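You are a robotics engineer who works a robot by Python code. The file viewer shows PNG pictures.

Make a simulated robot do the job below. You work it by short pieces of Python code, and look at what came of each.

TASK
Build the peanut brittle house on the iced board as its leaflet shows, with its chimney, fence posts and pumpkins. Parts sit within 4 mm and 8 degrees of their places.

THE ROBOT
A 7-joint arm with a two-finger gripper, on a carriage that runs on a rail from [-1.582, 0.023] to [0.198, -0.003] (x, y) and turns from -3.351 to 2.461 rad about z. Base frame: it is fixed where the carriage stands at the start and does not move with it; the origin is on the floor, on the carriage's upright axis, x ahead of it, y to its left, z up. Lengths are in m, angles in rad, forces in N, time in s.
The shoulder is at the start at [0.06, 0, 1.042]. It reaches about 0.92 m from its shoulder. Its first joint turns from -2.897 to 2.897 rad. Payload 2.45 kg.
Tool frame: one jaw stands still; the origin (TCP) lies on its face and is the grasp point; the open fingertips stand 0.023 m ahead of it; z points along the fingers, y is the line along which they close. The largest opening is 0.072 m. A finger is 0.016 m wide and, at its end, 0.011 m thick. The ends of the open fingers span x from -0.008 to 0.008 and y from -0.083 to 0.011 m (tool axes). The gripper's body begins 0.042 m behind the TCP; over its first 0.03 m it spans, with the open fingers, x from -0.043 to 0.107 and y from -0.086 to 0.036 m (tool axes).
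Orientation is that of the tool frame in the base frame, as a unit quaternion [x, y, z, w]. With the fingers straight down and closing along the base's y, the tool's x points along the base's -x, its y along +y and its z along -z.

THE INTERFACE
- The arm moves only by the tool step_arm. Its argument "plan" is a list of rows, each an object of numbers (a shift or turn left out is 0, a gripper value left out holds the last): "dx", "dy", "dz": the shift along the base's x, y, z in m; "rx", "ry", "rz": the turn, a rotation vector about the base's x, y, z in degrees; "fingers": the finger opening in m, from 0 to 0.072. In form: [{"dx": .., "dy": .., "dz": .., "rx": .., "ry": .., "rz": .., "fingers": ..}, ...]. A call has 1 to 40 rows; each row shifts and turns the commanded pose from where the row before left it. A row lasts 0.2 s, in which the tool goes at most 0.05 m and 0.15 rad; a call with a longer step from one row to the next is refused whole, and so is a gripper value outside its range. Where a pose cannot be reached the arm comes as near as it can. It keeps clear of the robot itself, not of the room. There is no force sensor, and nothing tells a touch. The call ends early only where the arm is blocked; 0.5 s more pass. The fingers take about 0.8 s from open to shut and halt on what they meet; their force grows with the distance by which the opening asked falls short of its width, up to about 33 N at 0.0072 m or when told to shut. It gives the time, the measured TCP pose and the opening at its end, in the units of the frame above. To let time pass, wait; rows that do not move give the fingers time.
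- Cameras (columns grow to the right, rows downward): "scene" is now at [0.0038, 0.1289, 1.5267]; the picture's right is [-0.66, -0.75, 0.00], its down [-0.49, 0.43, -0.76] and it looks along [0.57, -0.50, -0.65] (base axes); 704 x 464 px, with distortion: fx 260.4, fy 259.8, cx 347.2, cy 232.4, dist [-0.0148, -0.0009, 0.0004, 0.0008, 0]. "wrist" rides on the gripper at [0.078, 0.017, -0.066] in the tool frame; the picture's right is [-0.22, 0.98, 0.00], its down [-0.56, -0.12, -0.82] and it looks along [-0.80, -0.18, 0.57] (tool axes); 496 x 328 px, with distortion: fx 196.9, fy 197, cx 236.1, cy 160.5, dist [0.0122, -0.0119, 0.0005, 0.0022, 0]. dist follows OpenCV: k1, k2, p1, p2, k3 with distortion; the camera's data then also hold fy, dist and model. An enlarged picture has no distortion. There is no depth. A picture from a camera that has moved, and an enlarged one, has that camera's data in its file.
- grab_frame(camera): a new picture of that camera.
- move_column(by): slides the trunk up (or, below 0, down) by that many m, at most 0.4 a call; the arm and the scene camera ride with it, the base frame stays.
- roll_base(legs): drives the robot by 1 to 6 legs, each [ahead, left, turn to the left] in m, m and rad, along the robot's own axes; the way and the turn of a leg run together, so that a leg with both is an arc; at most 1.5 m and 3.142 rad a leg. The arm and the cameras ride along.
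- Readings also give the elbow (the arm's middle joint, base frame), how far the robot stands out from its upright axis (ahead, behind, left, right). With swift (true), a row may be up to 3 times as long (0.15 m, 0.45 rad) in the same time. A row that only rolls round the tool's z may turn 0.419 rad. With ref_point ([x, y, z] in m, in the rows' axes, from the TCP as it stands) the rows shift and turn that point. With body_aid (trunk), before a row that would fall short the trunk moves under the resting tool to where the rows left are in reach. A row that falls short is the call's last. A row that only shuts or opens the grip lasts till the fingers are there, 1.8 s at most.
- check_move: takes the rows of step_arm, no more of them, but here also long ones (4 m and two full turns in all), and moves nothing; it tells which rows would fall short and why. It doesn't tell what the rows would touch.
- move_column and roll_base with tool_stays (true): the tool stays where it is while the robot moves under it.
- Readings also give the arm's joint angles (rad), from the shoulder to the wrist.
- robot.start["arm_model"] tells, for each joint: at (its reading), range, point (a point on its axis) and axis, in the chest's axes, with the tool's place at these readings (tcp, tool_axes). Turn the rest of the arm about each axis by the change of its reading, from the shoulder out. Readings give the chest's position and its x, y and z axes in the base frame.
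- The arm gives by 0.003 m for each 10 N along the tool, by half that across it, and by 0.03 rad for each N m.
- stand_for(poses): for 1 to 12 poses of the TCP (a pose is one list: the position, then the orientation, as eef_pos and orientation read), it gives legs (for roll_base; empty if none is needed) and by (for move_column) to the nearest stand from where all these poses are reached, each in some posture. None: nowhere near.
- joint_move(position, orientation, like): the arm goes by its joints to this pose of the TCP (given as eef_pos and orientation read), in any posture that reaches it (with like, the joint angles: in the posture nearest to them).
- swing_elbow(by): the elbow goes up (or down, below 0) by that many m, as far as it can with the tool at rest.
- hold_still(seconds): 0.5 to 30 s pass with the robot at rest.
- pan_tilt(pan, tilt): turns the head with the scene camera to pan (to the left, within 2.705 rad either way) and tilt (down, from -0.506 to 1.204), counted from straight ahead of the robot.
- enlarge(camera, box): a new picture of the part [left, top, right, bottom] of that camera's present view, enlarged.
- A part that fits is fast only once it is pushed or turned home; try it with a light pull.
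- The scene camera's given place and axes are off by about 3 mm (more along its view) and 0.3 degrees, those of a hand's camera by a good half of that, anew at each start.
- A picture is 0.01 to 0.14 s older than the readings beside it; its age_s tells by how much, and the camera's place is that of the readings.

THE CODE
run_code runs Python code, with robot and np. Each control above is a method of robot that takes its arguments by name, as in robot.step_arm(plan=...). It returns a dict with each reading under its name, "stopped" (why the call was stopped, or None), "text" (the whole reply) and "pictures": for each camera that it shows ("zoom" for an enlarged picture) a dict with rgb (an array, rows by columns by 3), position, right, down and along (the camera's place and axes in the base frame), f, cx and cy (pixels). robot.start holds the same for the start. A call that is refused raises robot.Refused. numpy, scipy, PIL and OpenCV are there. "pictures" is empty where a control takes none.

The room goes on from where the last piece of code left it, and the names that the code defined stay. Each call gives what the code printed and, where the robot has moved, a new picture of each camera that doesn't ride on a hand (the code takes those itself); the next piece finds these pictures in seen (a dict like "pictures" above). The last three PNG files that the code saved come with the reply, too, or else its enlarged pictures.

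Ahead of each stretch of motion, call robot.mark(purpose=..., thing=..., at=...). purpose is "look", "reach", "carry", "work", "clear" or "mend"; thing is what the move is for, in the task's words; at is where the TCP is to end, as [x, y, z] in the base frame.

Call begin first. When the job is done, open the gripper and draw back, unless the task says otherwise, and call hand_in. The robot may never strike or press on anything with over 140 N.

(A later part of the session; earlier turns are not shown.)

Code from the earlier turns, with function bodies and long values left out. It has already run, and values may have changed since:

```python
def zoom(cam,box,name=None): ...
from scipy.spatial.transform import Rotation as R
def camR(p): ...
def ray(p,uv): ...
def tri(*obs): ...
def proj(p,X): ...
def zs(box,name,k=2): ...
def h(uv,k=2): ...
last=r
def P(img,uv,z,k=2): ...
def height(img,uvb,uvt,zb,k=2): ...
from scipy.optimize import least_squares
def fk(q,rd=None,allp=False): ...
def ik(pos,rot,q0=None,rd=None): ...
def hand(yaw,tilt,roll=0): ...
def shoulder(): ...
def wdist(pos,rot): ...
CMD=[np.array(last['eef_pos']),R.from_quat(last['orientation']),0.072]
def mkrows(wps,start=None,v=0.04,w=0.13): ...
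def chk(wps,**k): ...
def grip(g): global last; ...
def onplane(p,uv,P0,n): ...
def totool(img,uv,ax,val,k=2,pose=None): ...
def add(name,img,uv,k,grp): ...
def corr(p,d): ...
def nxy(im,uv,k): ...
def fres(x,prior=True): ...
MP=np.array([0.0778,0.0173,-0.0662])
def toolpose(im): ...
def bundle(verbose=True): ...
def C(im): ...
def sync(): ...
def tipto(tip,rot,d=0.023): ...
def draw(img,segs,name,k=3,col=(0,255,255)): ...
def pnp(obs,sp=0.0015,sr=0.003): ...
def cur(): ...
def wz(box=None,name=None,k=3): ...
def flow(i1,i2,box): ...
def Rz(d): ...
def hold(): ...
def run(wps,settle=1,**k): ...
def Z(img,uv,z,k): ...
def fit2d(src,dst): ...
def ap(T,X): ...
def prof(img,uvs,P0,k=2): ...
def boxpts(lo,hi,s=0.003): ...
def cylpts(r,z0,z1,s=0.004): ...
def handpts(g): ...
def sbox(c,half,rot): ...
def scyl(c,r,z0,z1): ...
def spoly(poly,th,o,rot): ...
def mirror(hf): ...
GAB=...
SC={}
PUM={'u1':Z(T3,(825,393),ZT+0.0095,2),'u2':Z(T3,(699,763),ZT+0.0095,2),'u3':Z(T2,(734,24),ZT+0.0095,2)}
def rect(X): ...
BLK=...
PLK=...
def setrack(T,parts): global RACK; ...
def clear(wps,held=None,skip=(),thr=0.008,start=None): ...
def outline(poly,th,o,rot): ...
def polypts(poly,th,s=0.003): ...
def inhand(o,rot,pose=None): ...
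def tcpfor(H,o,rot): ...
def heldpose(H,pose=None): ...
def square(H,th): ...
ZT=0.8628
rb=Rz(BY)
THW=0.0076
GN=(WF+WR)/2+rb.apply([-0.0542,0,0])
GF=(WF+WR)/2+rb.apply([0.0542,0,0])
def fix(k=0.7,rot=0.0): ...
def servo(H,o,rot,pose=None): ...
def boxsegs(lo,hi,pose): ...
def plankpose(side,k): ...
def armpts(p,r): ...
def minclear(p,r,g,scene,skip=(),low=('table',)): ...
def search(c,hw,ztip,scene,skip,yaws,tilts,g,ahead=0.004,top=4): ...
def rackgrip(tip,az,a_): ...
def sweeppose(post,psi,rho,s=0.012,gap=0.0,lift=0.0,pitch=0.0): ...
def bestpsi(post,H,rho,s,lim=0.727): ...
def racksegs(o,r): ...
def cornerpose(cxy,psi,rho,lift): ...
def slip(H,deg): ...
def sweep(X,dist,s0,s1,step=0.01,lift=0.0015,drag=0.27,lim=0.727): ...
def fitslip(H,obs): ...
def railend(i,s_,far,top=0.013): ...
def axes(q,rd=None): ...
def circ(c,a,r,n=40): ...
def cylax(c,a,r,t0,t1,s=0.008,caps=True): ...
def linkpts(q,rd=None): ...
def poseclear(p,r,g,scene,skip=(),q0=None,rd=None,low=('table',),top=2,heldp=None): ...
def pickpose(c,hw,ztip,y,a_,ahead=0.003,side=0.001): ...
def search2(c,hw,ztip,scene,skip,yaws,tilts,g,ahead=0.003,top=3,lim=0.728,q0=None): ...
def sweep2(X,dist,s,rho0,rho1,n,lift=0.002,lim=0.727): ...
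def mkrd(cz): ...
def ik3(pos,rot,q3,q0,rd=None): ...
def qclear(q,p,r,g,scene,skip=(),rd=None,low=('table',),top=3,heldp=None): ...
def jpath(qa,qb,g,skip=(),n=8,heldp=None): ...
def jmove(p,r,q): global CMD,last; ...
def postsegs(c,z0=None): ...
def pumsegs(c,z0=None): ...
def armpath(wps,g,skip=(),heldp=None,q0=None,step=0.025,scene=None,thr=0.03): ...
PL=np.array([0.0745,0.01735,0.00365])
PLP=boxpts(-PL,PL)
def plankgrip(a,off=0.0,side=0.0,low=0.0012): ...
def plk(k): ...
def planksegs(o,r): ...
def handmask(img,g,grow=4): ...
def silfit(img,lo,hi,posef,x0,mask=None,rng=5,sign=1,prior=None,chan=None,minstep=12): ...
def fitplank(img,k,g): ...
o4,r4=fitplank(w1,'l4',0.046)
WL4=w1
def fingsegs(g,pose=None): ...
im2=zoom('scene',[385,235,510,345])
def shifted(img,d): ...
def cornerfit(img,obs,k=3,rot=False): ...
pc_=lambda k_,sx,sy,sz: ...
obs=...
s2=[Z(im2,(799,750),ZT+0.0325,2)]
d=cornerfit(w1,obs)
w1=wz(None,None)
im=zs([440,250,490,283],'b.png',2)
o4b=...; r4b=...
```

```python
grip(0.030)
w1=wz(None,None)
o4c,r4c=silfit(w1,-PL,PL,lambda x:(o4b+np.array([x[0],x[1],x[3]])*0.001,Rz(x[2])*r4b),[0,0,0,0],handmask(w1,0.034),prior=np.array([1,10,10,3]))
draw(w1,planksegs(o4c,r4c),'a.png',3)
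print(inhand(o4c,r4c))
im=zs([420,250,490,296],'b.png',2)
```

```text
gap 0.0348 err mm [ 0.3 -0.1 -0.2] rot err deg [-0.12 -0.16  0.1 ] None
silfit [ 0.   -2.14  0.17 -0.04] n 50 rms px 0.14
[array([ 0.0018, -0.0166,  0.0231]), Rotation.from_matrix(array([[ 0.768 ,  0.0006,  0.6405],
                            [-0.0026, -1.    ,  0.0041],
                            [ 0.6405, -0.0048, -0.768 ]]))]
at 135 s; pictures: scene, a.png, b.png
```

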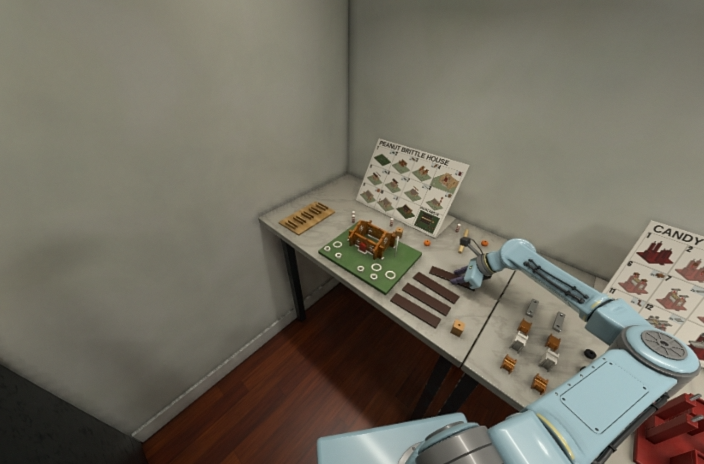

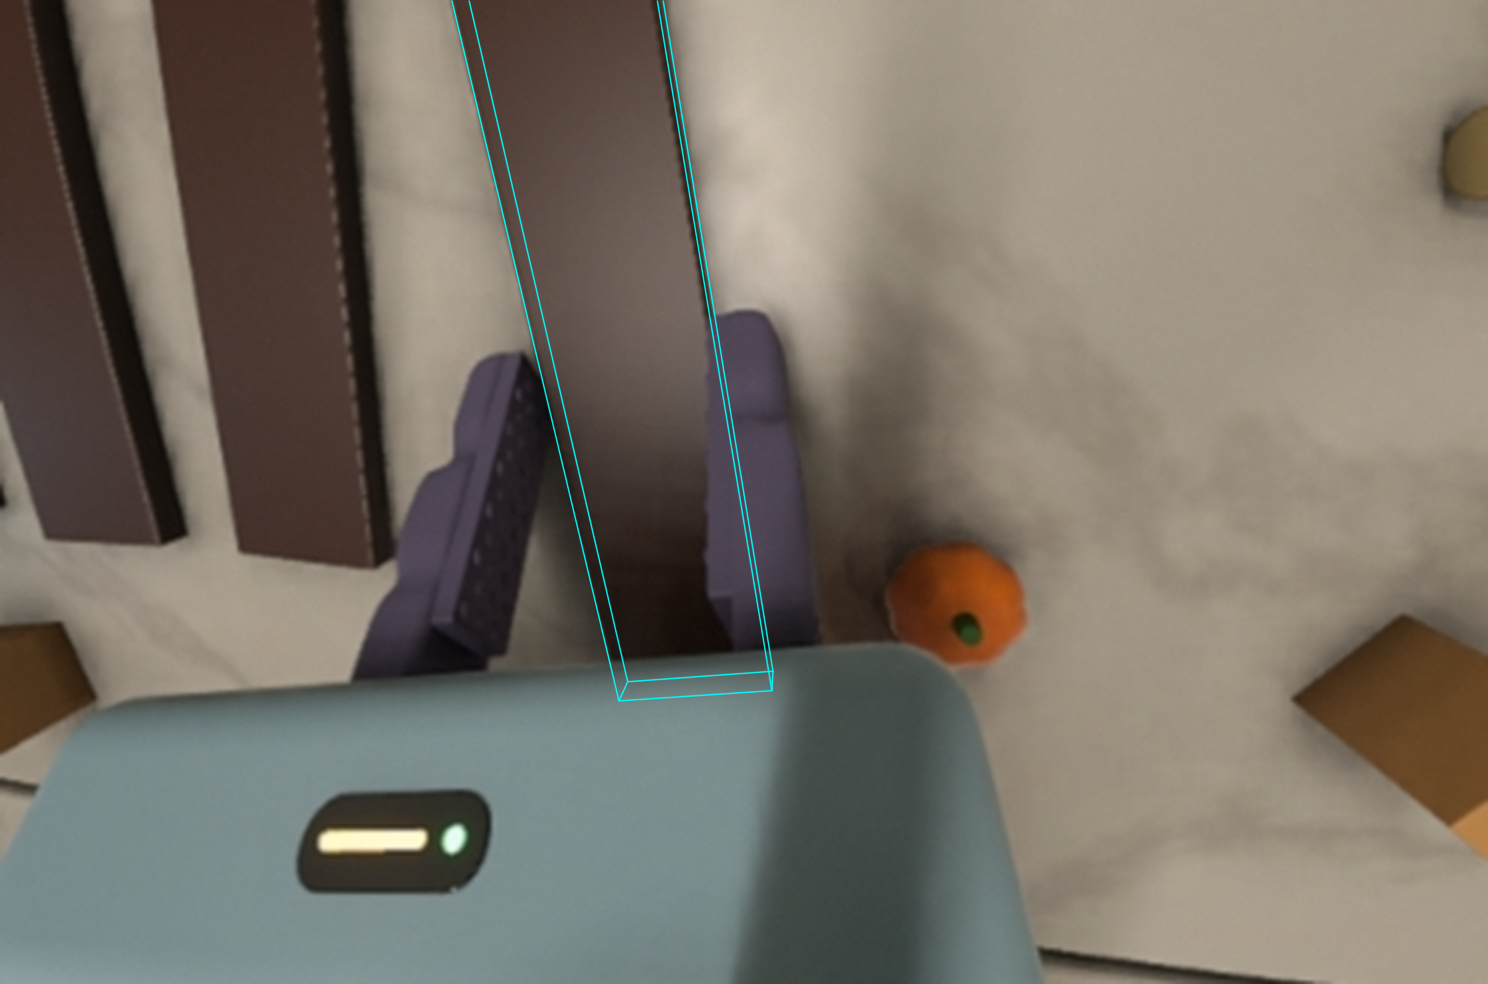

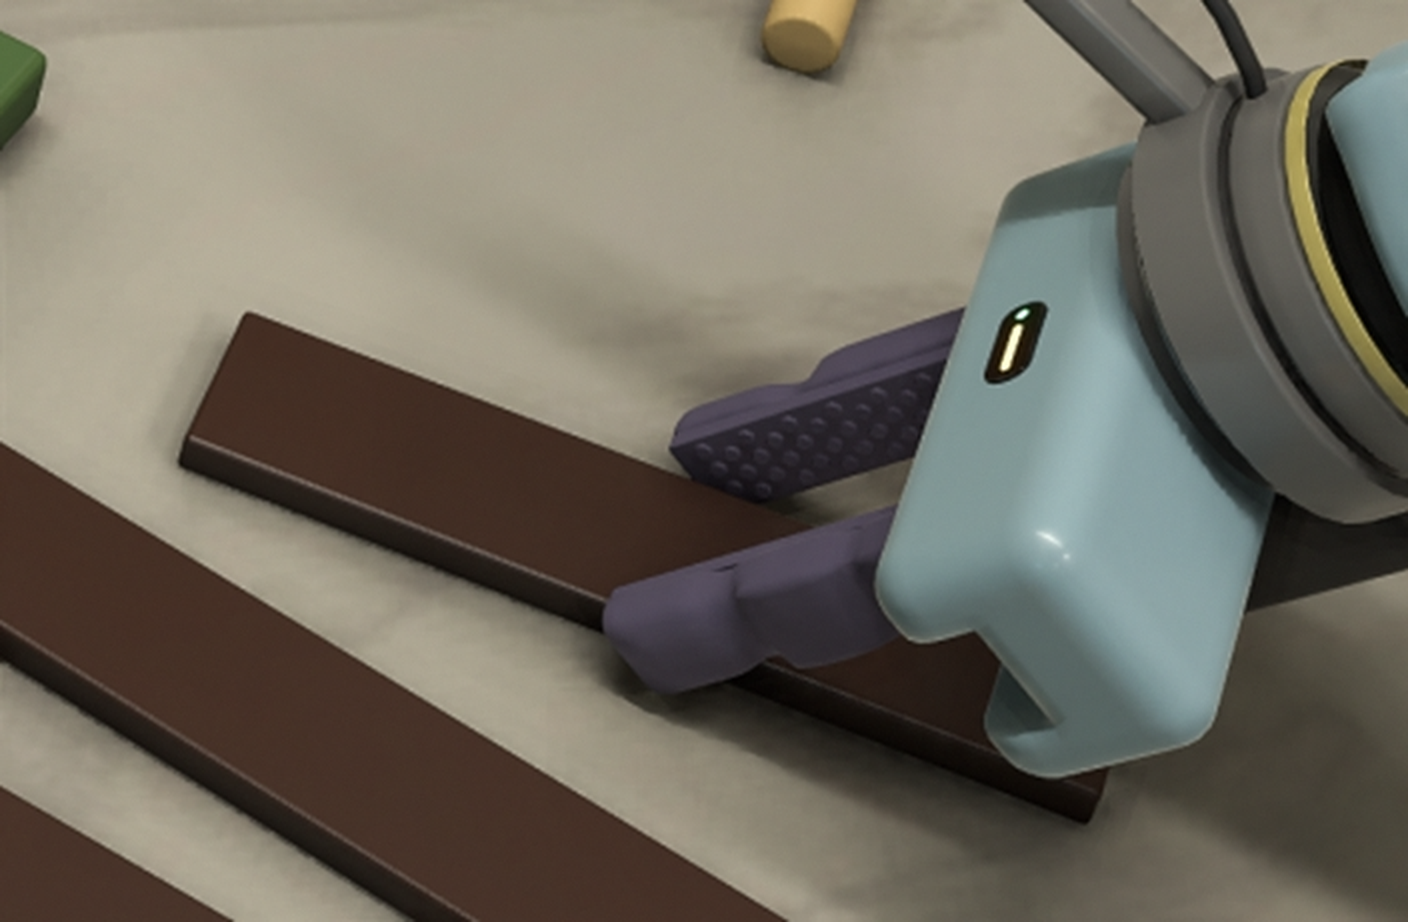

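```python
PADC=np.array([0.0075,0.0008,0.0225])
def handshift(img,uv,k=2,Xt=PADC,pose=None):
    """hand pose moved across the line of sight so that tool point Xt shows at uv"""
    tp,tr=pose or cur();Xw=tp+tr.apply(Xt);o,d=ray(C(img),h(uv,k));d=d/np.linalg.norm(d);Xn=o+d*((Xw-o)@d);return tp+(Xn-Xw),tr
def onplane(img,uv,k,pt,n):
    o,d=ray(C(img),h(uv,k));return o+d*((pt-o)@n)/(d@n)
hp_=handshift(im,(669,450));print(hp_[0]-cur()[0]);yv=hp_[1].as_matrix()[:,1]
T=lambda uv,y:hp_[1].inv().apply(onplane(im,uv,2,hp_[0]+yv*y,yv)-hp_[0])
Gr=plankgrip(50)[1]
for nm,uv,y in (('far right top',(246,311),0.0004),('edge',(760,503),0.0004),('far left top',(186,437),-0.0346),('far left bot',(179,463),-0.0346),('near left bot',(1088,824),-0.0346),('near left top',(1097,795),-0.0346)):
    Xt=T(uv,y);print(nm,np.round(Xt,4),'plank axes, from TCP',np.round(Gr.inv().apply(Xt),4))
print('wrist fit centre',np.round(Gr.inv().apply(inhand(o4c,r4c)[0]),4),'low corner',Gr.inv().apply([-0.008,0,0.023]))
# the pad corner in the hand camera
print(proj(C(w1),w1['tcp'][0]+w1['tcp'][1].apply(PADC))*3+1)
```

```text
[-0.0006 -0.0004  0.0003]
far right top [0.0598 0.0004 0.0723] plank axes, from TCP [ 0.0922 -0.0004 -0.0169]
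edge [-0.0072  0.0004  0.0149] plank axes, from TCP [ 0.0041 -0.0004 -0.0161]
far left top [ 0.0598 -0.0346  0.0719] plank axes, from TCP [ 0.092   0.0346 -0.0167]
far left bot [ 0.0555 -0.0346  0.0769] plank axes, from TCP [ 0.0919  0.0346 -0.0232]
near left bot [-0.0591 -0.0346 -0.0189] plank axes, from TCP [-0.0574  0.0346 -0.0235]
near left top [-0.0542 -0.0346 -0.0238] plank axes, from TCP [-0.0568  0.0346 -0.0166]
wrist fit centre [ 0.0162  0.0166 -0.0166] low corner [ 0.0087  0.     -0.0228]
[[708.4538 316.9808]]
at 135 s; pictures: none, as the robot has not moved
```

```python
Hr=square(inhand(o4c,r4c),0.035)[1];H=[Hr.apply([0.0174,0.0174,-0.0200]),Hr];print(H[0],Hr.as_matrix())
HL4=H;held=(H[1].apply(PLP)+H[0],0.035);SC.pop('l4',None)
oT,rT=plankpose(-1,0);nv=rT.apply([0,0,1]);upv=rT.apply([0,1,0]);print(oT,nv,upv)
hov=tcpfor(H,oT+nv*0.012+np.array([0,0,0.016])+upv*0.002,rT)
o0,r0=heldpose(H)
def slerp(a,b,t): return R.from_rotvec(t*(b*a.inv()).as_rotvec())*a
wps=[(CMD[0]+np.array([0.002,0,0.02]),CMD[1],None,0.02),tcpfor(H,o0+np.array([0.04,-0.003,0.075]),slerp(r0,rT,0.2)),tcpfor(H,np.array([0.62,-0.562,0.985]),slerp(r0,rT,0.7)),tcpfor(H,oT+np.array([-0.025,-0.008,0.048]),rT),hov+(None,0.025)]
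clear(wps,held,thr=0.025);chk(wps);armpath(wps,0.035)
```

```text
[ 0.0006 -0.0174  0.0265] [[ 0.768   0.      0.6405]
 [-0.     -1.      0.    ]
 [ 0.6405 -0.     -0.768 ]]
[ 0.7508 -0.5456  0.936 ] [ 0.0167 -0.5791  0.8151] [-0.0235  0.8148  0.5793]
clearance [(('held', 'table'), (0.0019, '1/62')), (('mov', 'table'), (0.003, '1/62')), (('fix', 'table'), (0.0031, '1/62')), (('box', 'u2'), (0.0148, '1/62')), (('fix', 'u2'), (0.0201, '1/62')), (('held', 'u2'), (0.0203, '6/62')), (('held', 'gn'), (0.0215, '62/62')), (('held', 'gf'), (0.0215, '62/62')), (('body', 'u2'), (0.0216, '1/62'))]
13 rows; max wrist dist 0.7295 every row is in reach
arm [] end q [ 0.52  1.55  1.77  0.43  2.86 -1.83  0.01] ik err 0.0
at 135 s; pictures: scene
```

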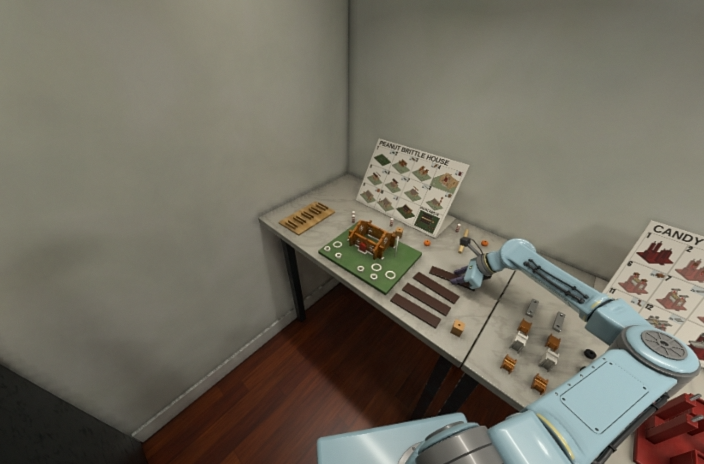

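```python
hov=tcpfor(H,oT+np.array([-0.002,0.001,0.027]),rT)
wps=wps[:3]+[tcpfor(H,oT+np.array([-0.025,-0.003,0.048]),rT),hov+(None,0.025)]
clear(wps,held,thr=0.02);chk(wps)
robot.mark(purpose='carry',thing='roof plank (rear lower)',at=[float(v) for v in tcpfor(H,oT,rT)[0]])
run(wps)
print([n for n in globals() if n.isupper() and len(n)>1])
w1=wz(None,'a.png',3)
im=zs([340,205,420,258],'b.png',2)
```

```text
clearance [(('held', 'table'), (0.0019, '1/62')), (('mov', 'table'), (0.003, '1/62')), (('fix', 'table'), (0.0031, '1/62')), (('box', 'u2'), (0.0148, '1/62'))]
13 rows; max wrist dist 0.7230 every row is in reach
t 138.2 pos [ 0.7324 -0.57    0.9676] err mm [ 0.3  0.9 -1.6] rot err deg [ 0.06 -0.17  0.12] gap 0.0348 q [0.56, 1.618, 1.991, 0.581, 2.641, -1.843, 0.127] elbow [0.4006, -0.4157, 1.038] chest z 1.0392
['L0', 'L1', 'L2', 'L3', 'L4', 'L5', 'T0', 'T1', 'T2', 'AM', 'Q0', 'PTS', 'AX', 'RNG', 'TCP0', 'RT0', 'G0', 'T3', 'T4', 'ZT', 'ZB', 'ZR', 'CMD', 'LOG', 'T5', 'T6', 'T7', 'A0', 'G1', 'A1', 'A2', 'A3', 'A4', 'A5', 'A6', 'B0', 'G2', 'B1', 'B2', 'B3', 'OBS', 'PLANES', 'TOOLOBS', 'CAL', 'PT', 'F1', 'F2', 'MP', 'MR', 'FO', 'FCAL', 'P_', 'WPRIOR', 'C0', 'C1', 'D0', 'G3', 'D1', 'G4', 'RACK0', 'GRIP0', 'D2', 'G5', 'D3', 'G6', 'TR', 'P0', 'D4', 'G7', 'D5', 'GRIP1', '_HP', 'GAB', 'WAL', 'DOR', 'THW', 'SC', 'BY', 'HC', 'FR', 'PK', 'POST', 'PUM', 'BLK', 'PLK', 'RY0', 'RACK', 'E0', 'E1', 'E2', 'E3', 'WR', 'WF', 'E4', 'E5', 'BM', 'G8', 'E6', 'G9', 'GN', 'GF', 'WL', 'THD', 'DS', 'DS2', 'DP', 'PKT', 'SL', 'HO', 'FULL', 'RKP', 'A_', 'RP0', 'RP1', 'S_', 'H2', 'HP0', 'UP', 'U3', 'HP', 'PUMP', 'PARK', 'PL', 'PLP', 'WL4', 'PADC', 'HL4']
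at 138 s; pictures: scene, a.png, b.png
```

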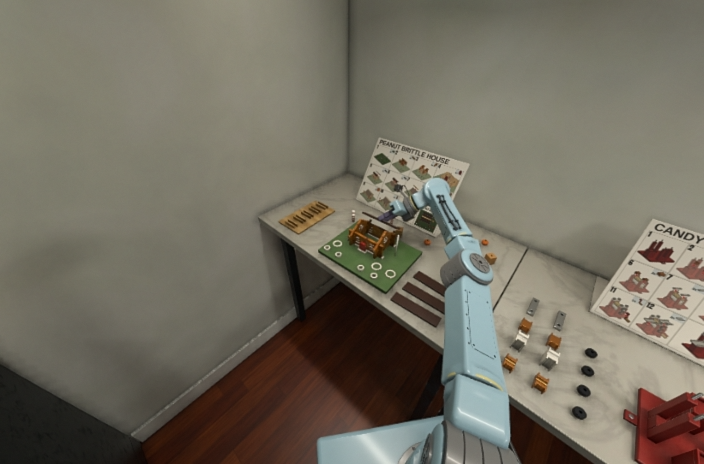

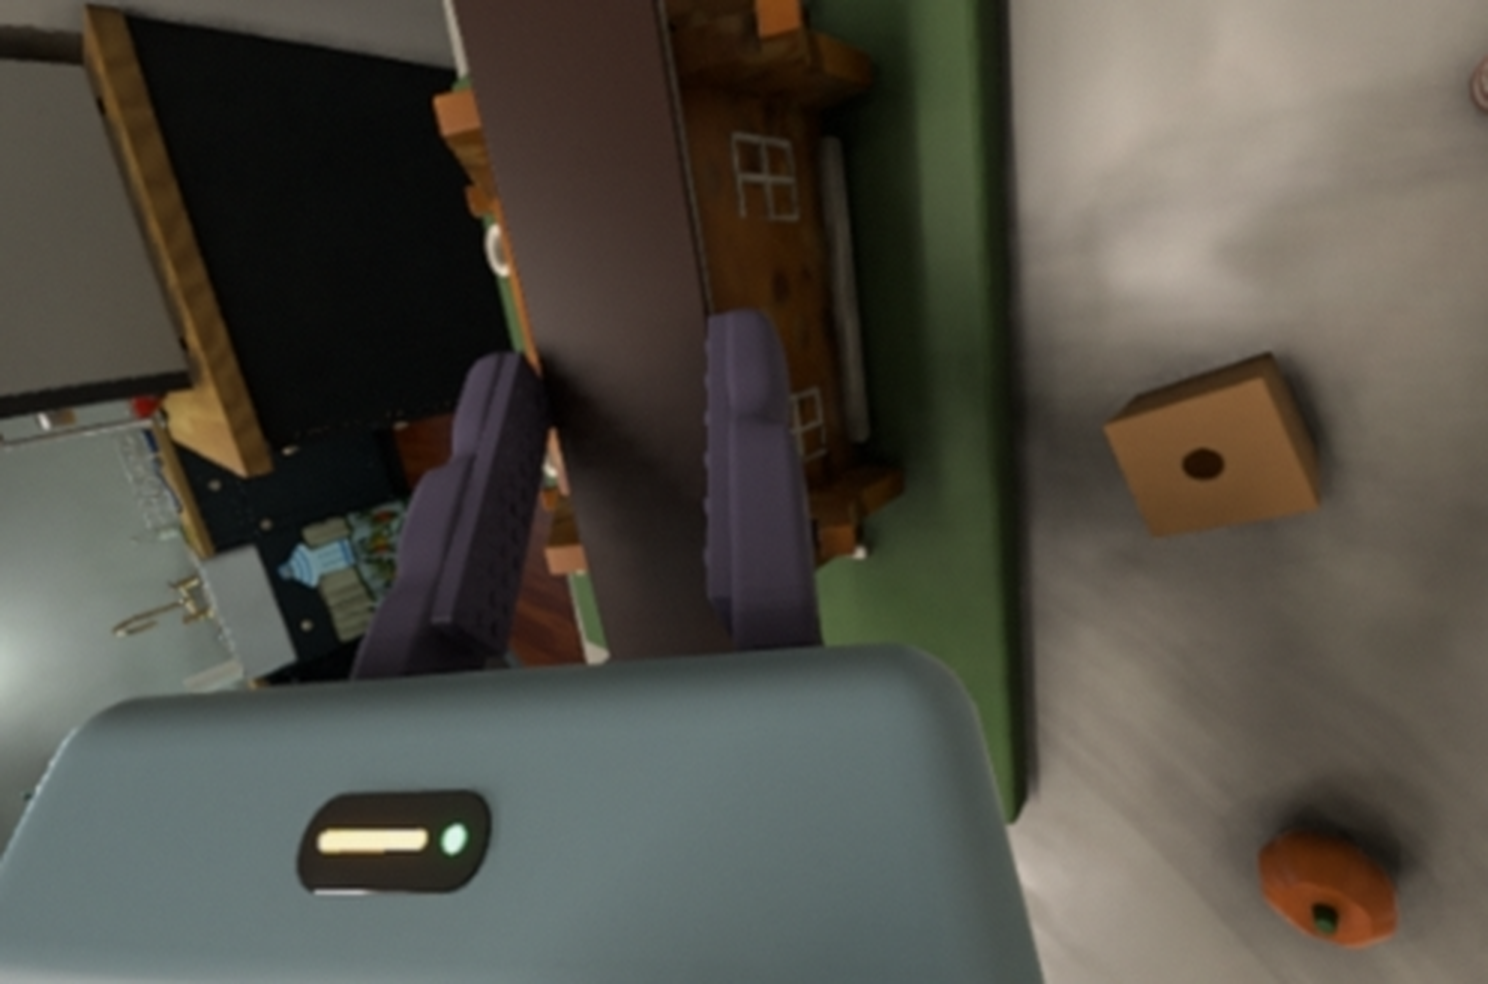

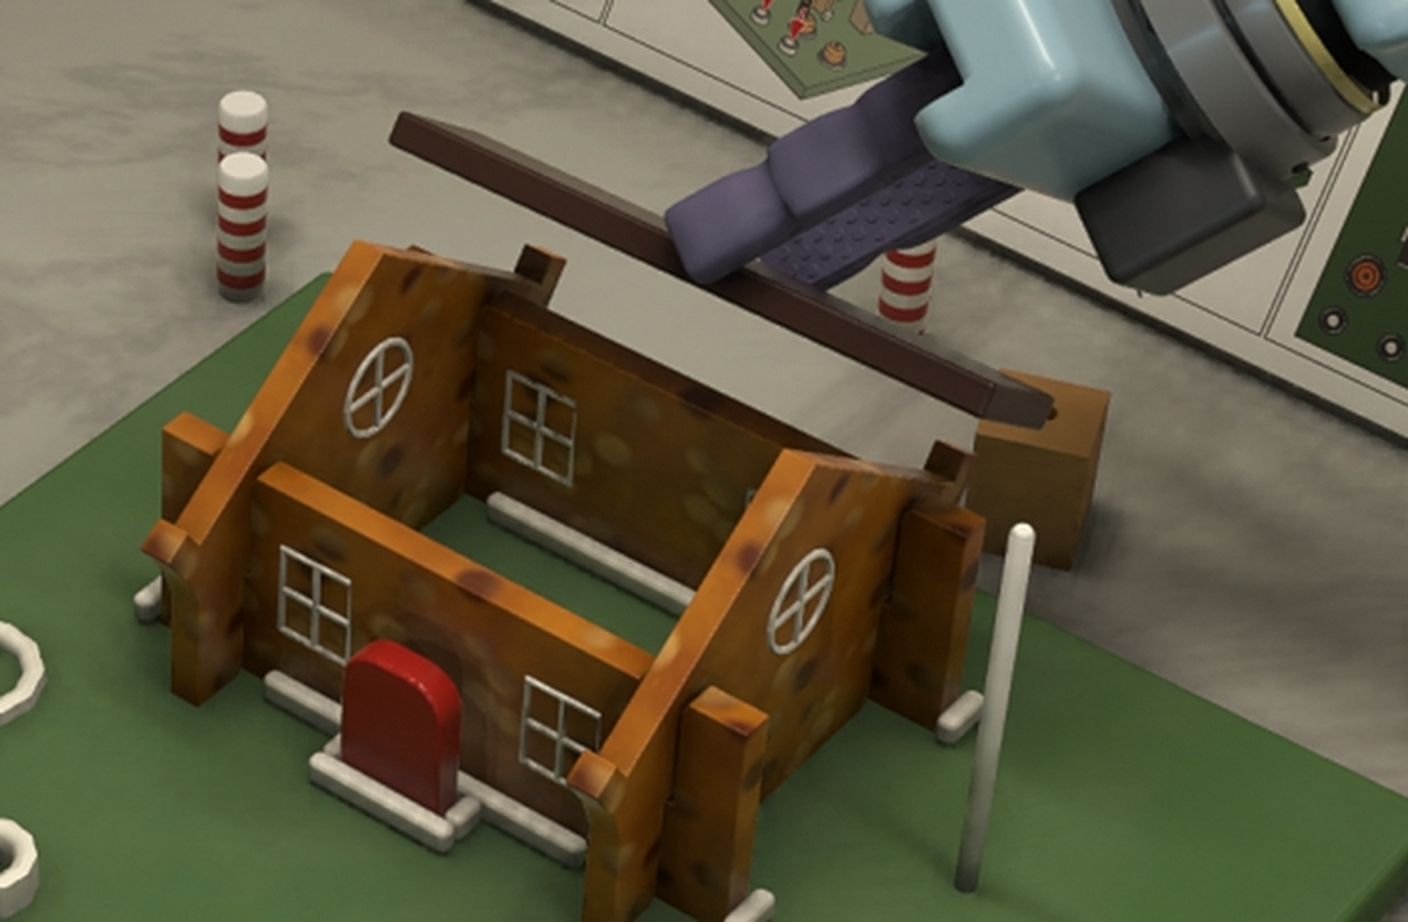

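```python
print(np.round(GAB,4),THW)
def gabsegs(o,th=0.0075):
    P2=np.array(GAB);out=[]
    for s_ in (-1,1):
        L=np.c_[np.full(len(P2),s_*th/2),P2[:,0],P2[:,1]];L=rb.apply(L)+o;out.append(np.vstack([L,L[:1]]))
    out+=[[a,b] for a,b in zip(out[0][:-1],out[1][:-1])]
    return out
hs=gabsegs(GN)+gabsegs(GF)
draw(w1,hs+planksegs(*heldpose(H))+[[BLK['b3'][0]]]+pumsegs(PUM['u3']),'a.png',3);draw(im,hs+planksegs(*heldpose(H)),'b.png',2)
```

```text
[[ 0.      0.087 ]
 [ 0.0598  0.0445]
 [ 0.0638  0.05  ]
 [ 0.07    0.0455]
 [ 0.06    0.028 ]
 [ 0.06    0.    ]
 [ 0.0456  0.    ]
 [ 0.0446  0.0015]
 [ 0.0446  0.0277]
 [ 0.0354  0.0277]
 [ 0.0354  0.0015]
 [ 0.0344  0.    ]
 [-0.0344  0.    ]
 [-0.0354  0.0015]
 [-0.0354  0.0277]
 [-0.0446  0.0277]
 [-0.0446  0.0015]
 [-0.0456  0.    ]
 [-0.06    0.    ]
 [-0.06    0.028 ]
 [-0.07    0.0455]
 [-0.0638  0.05  ]
 [-0.0598  0.0445]] 0.0076
at 138 s; pictures: a.png, b.png
```

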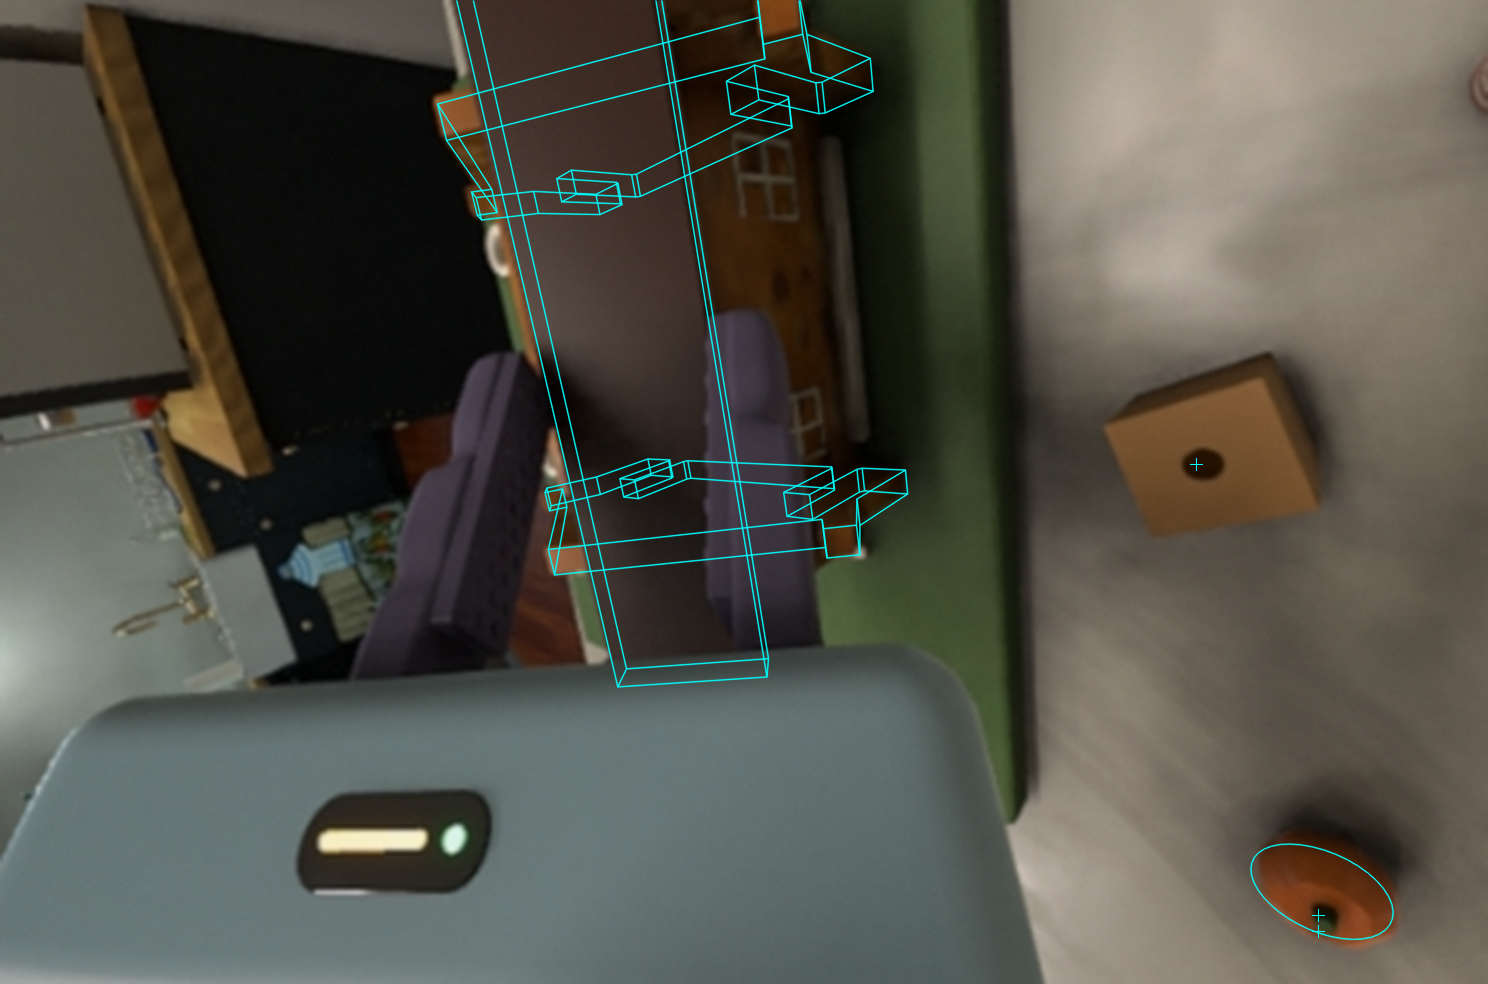

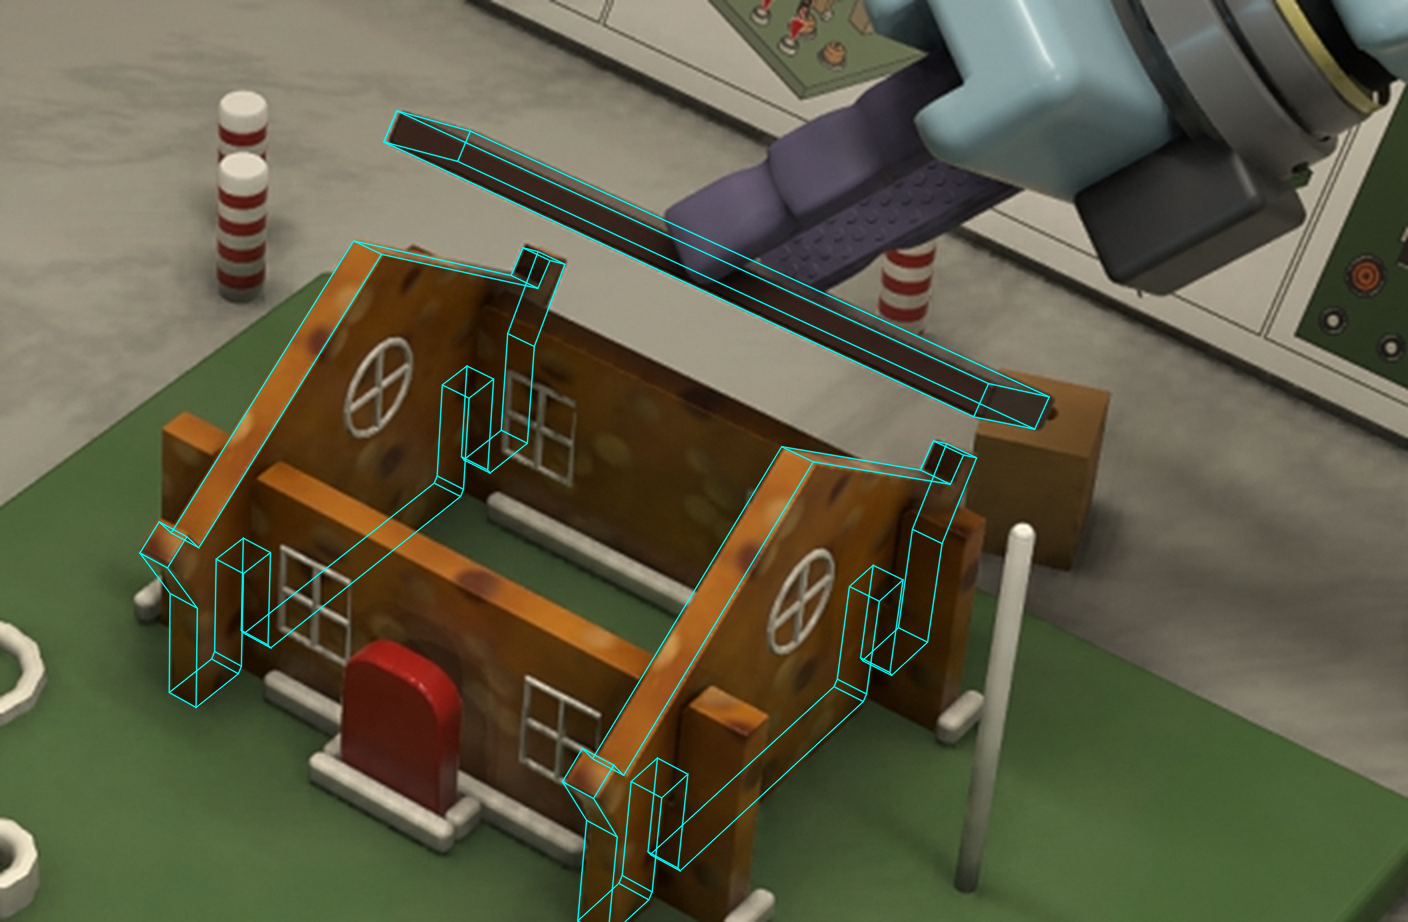

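```python
xv=rT.apply([1,0,0]);H[0]=H[0]+H[1].apply([-0.0006,-0.0003,0]);pose=cur()
wps=[servo(H,oT+upv*0.004+nv*0.010,rT,pose)+(None,0.018),servo(H,oT+upv*0.0025+nv*0.002,rT,pose)+(None,0.008)]
chk(wps);run(wps)
def rel(H,oT,rT):
    o_,r_=heldpose(H);print('off (len,up,normal) mm',np.round(rT.inv().apply(o_-oT)*1000,1),'deg',np.round((rT.inv()*r_).as_rotvec(degrees=True),2))
rel(H,oT,rT)
w1=wz(None,None);draw(w1,hs+planksegs(*heldpose(H)),'a.png',3)
im=zs([355,215,410,251],'c.png',2);draw(im,hs+planksegs(*heldpose(H)),'b.png',2)
```

```text
3 rows; max wrist dist 0.7262 every row is in reach
t 139.1 pos [ 0.7345 -0.5705  0.9467] err mm [ 0.2  1.2 -0.4] rot err deg [-0.12 -0.05 -0.07] gap 0.0348 q [0.557, 1.642, 1.979, 0.576, 2.618, -1.813, 0.094] elbow [0.4003, -0.4185, 1.0262] chest z 1.0392
off (len,up,normal) mm [-0.1  3.4  2.8] deg [-0.17 -0.01 -0.22]
at 139 s; pictures: scene, a.png, c.png, b.png
```

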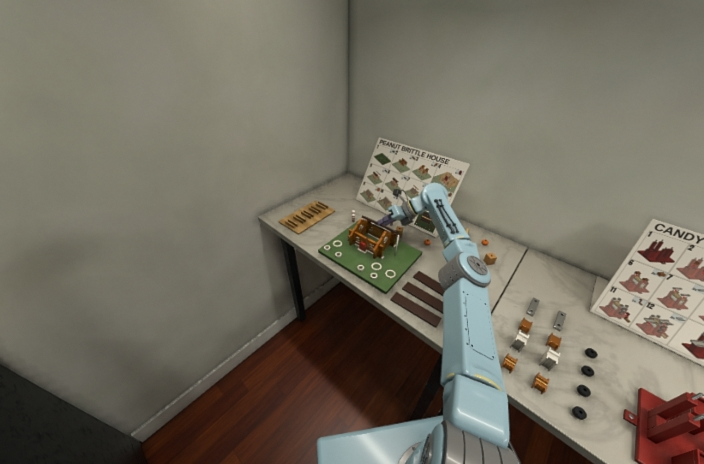

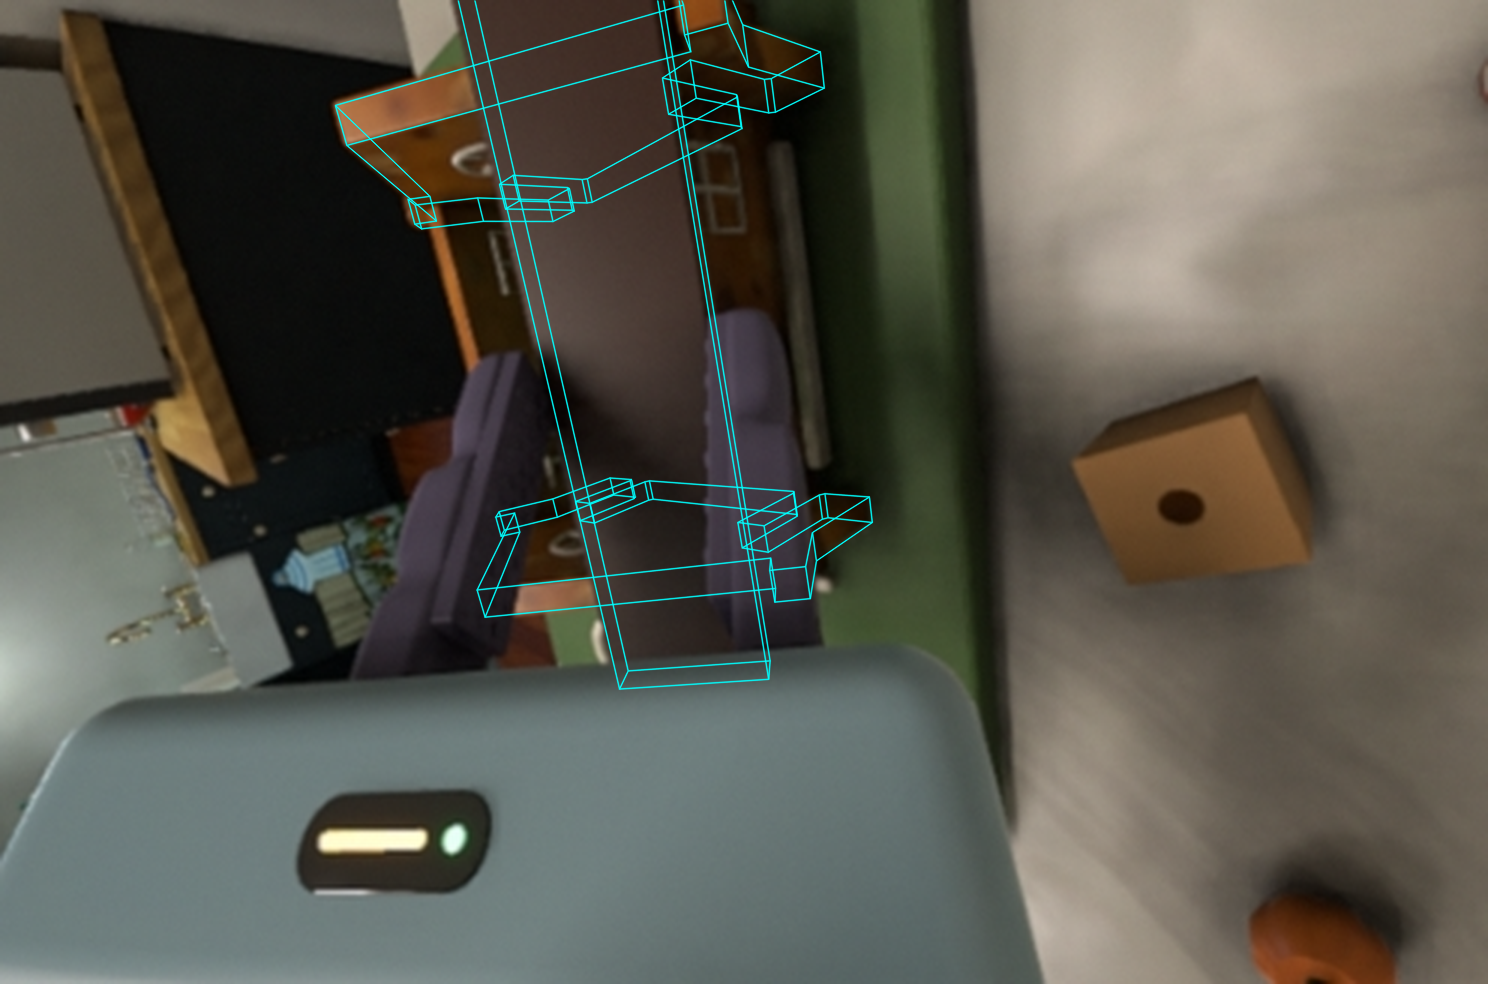

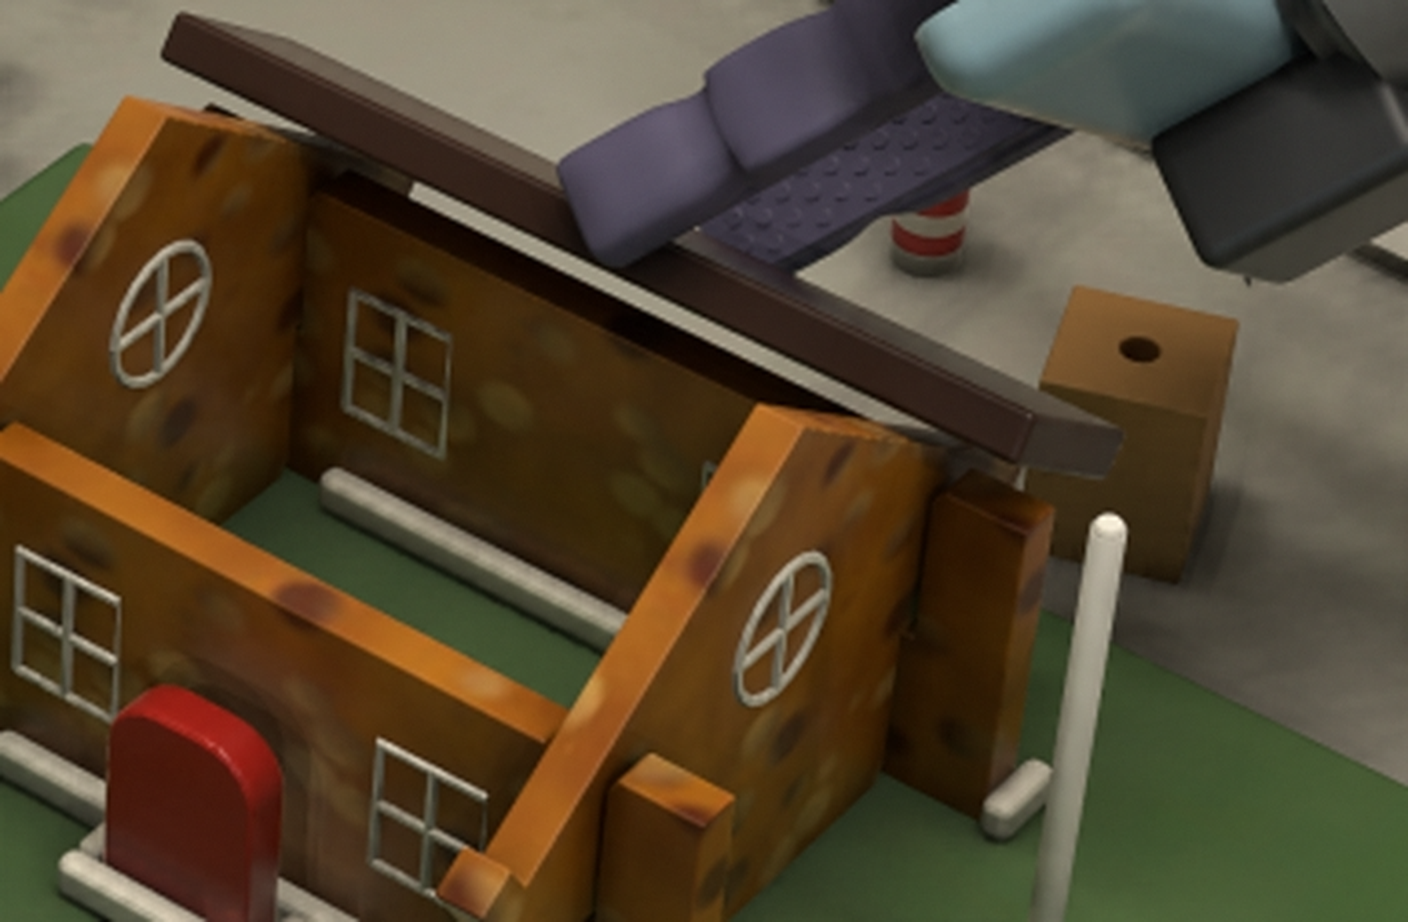

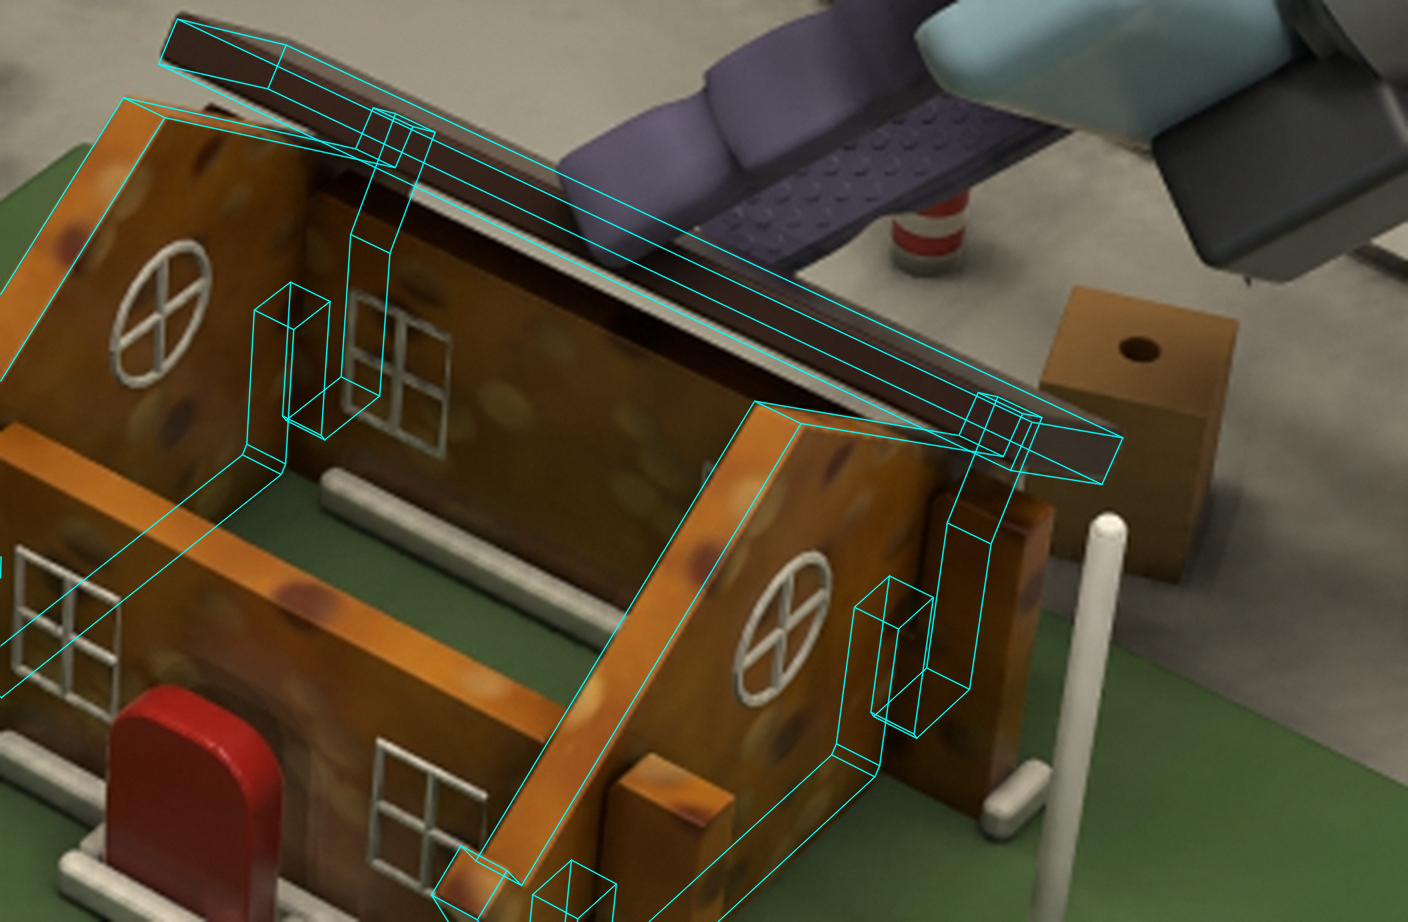

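```python
run([(CMD[0]-nv*0.0038-upv*0.0005,CMD[1],None,0.004)])
rel(H,oT,rT)
w1=wz([160,0,300,93],'a.png',3)
im=zs([355,215,410,251],'c.png',2);draw(im,hs+planksegs(*heldpose(H)),'b.png',2)
```

```text
t 139.7 pos [ 0.7349 -0.5687  0.9442] err mm [0.5 1.1 0.4] rot err deg [-0.09 -0.1  -0.12] gap 0.0348 q [0.562, 1.649, 1.977, 0.592, 2.613, -1.803, 0.096] elbow [0.3966, -0.4123, 1.0229] chest z 1.0392
off (len,up,normal) mm [ 0.3  3.3 -0.3] deg [-0.15 -0.08 -0.24]
at 140 s; pictures: scene, a.png, c.png, b.png
```

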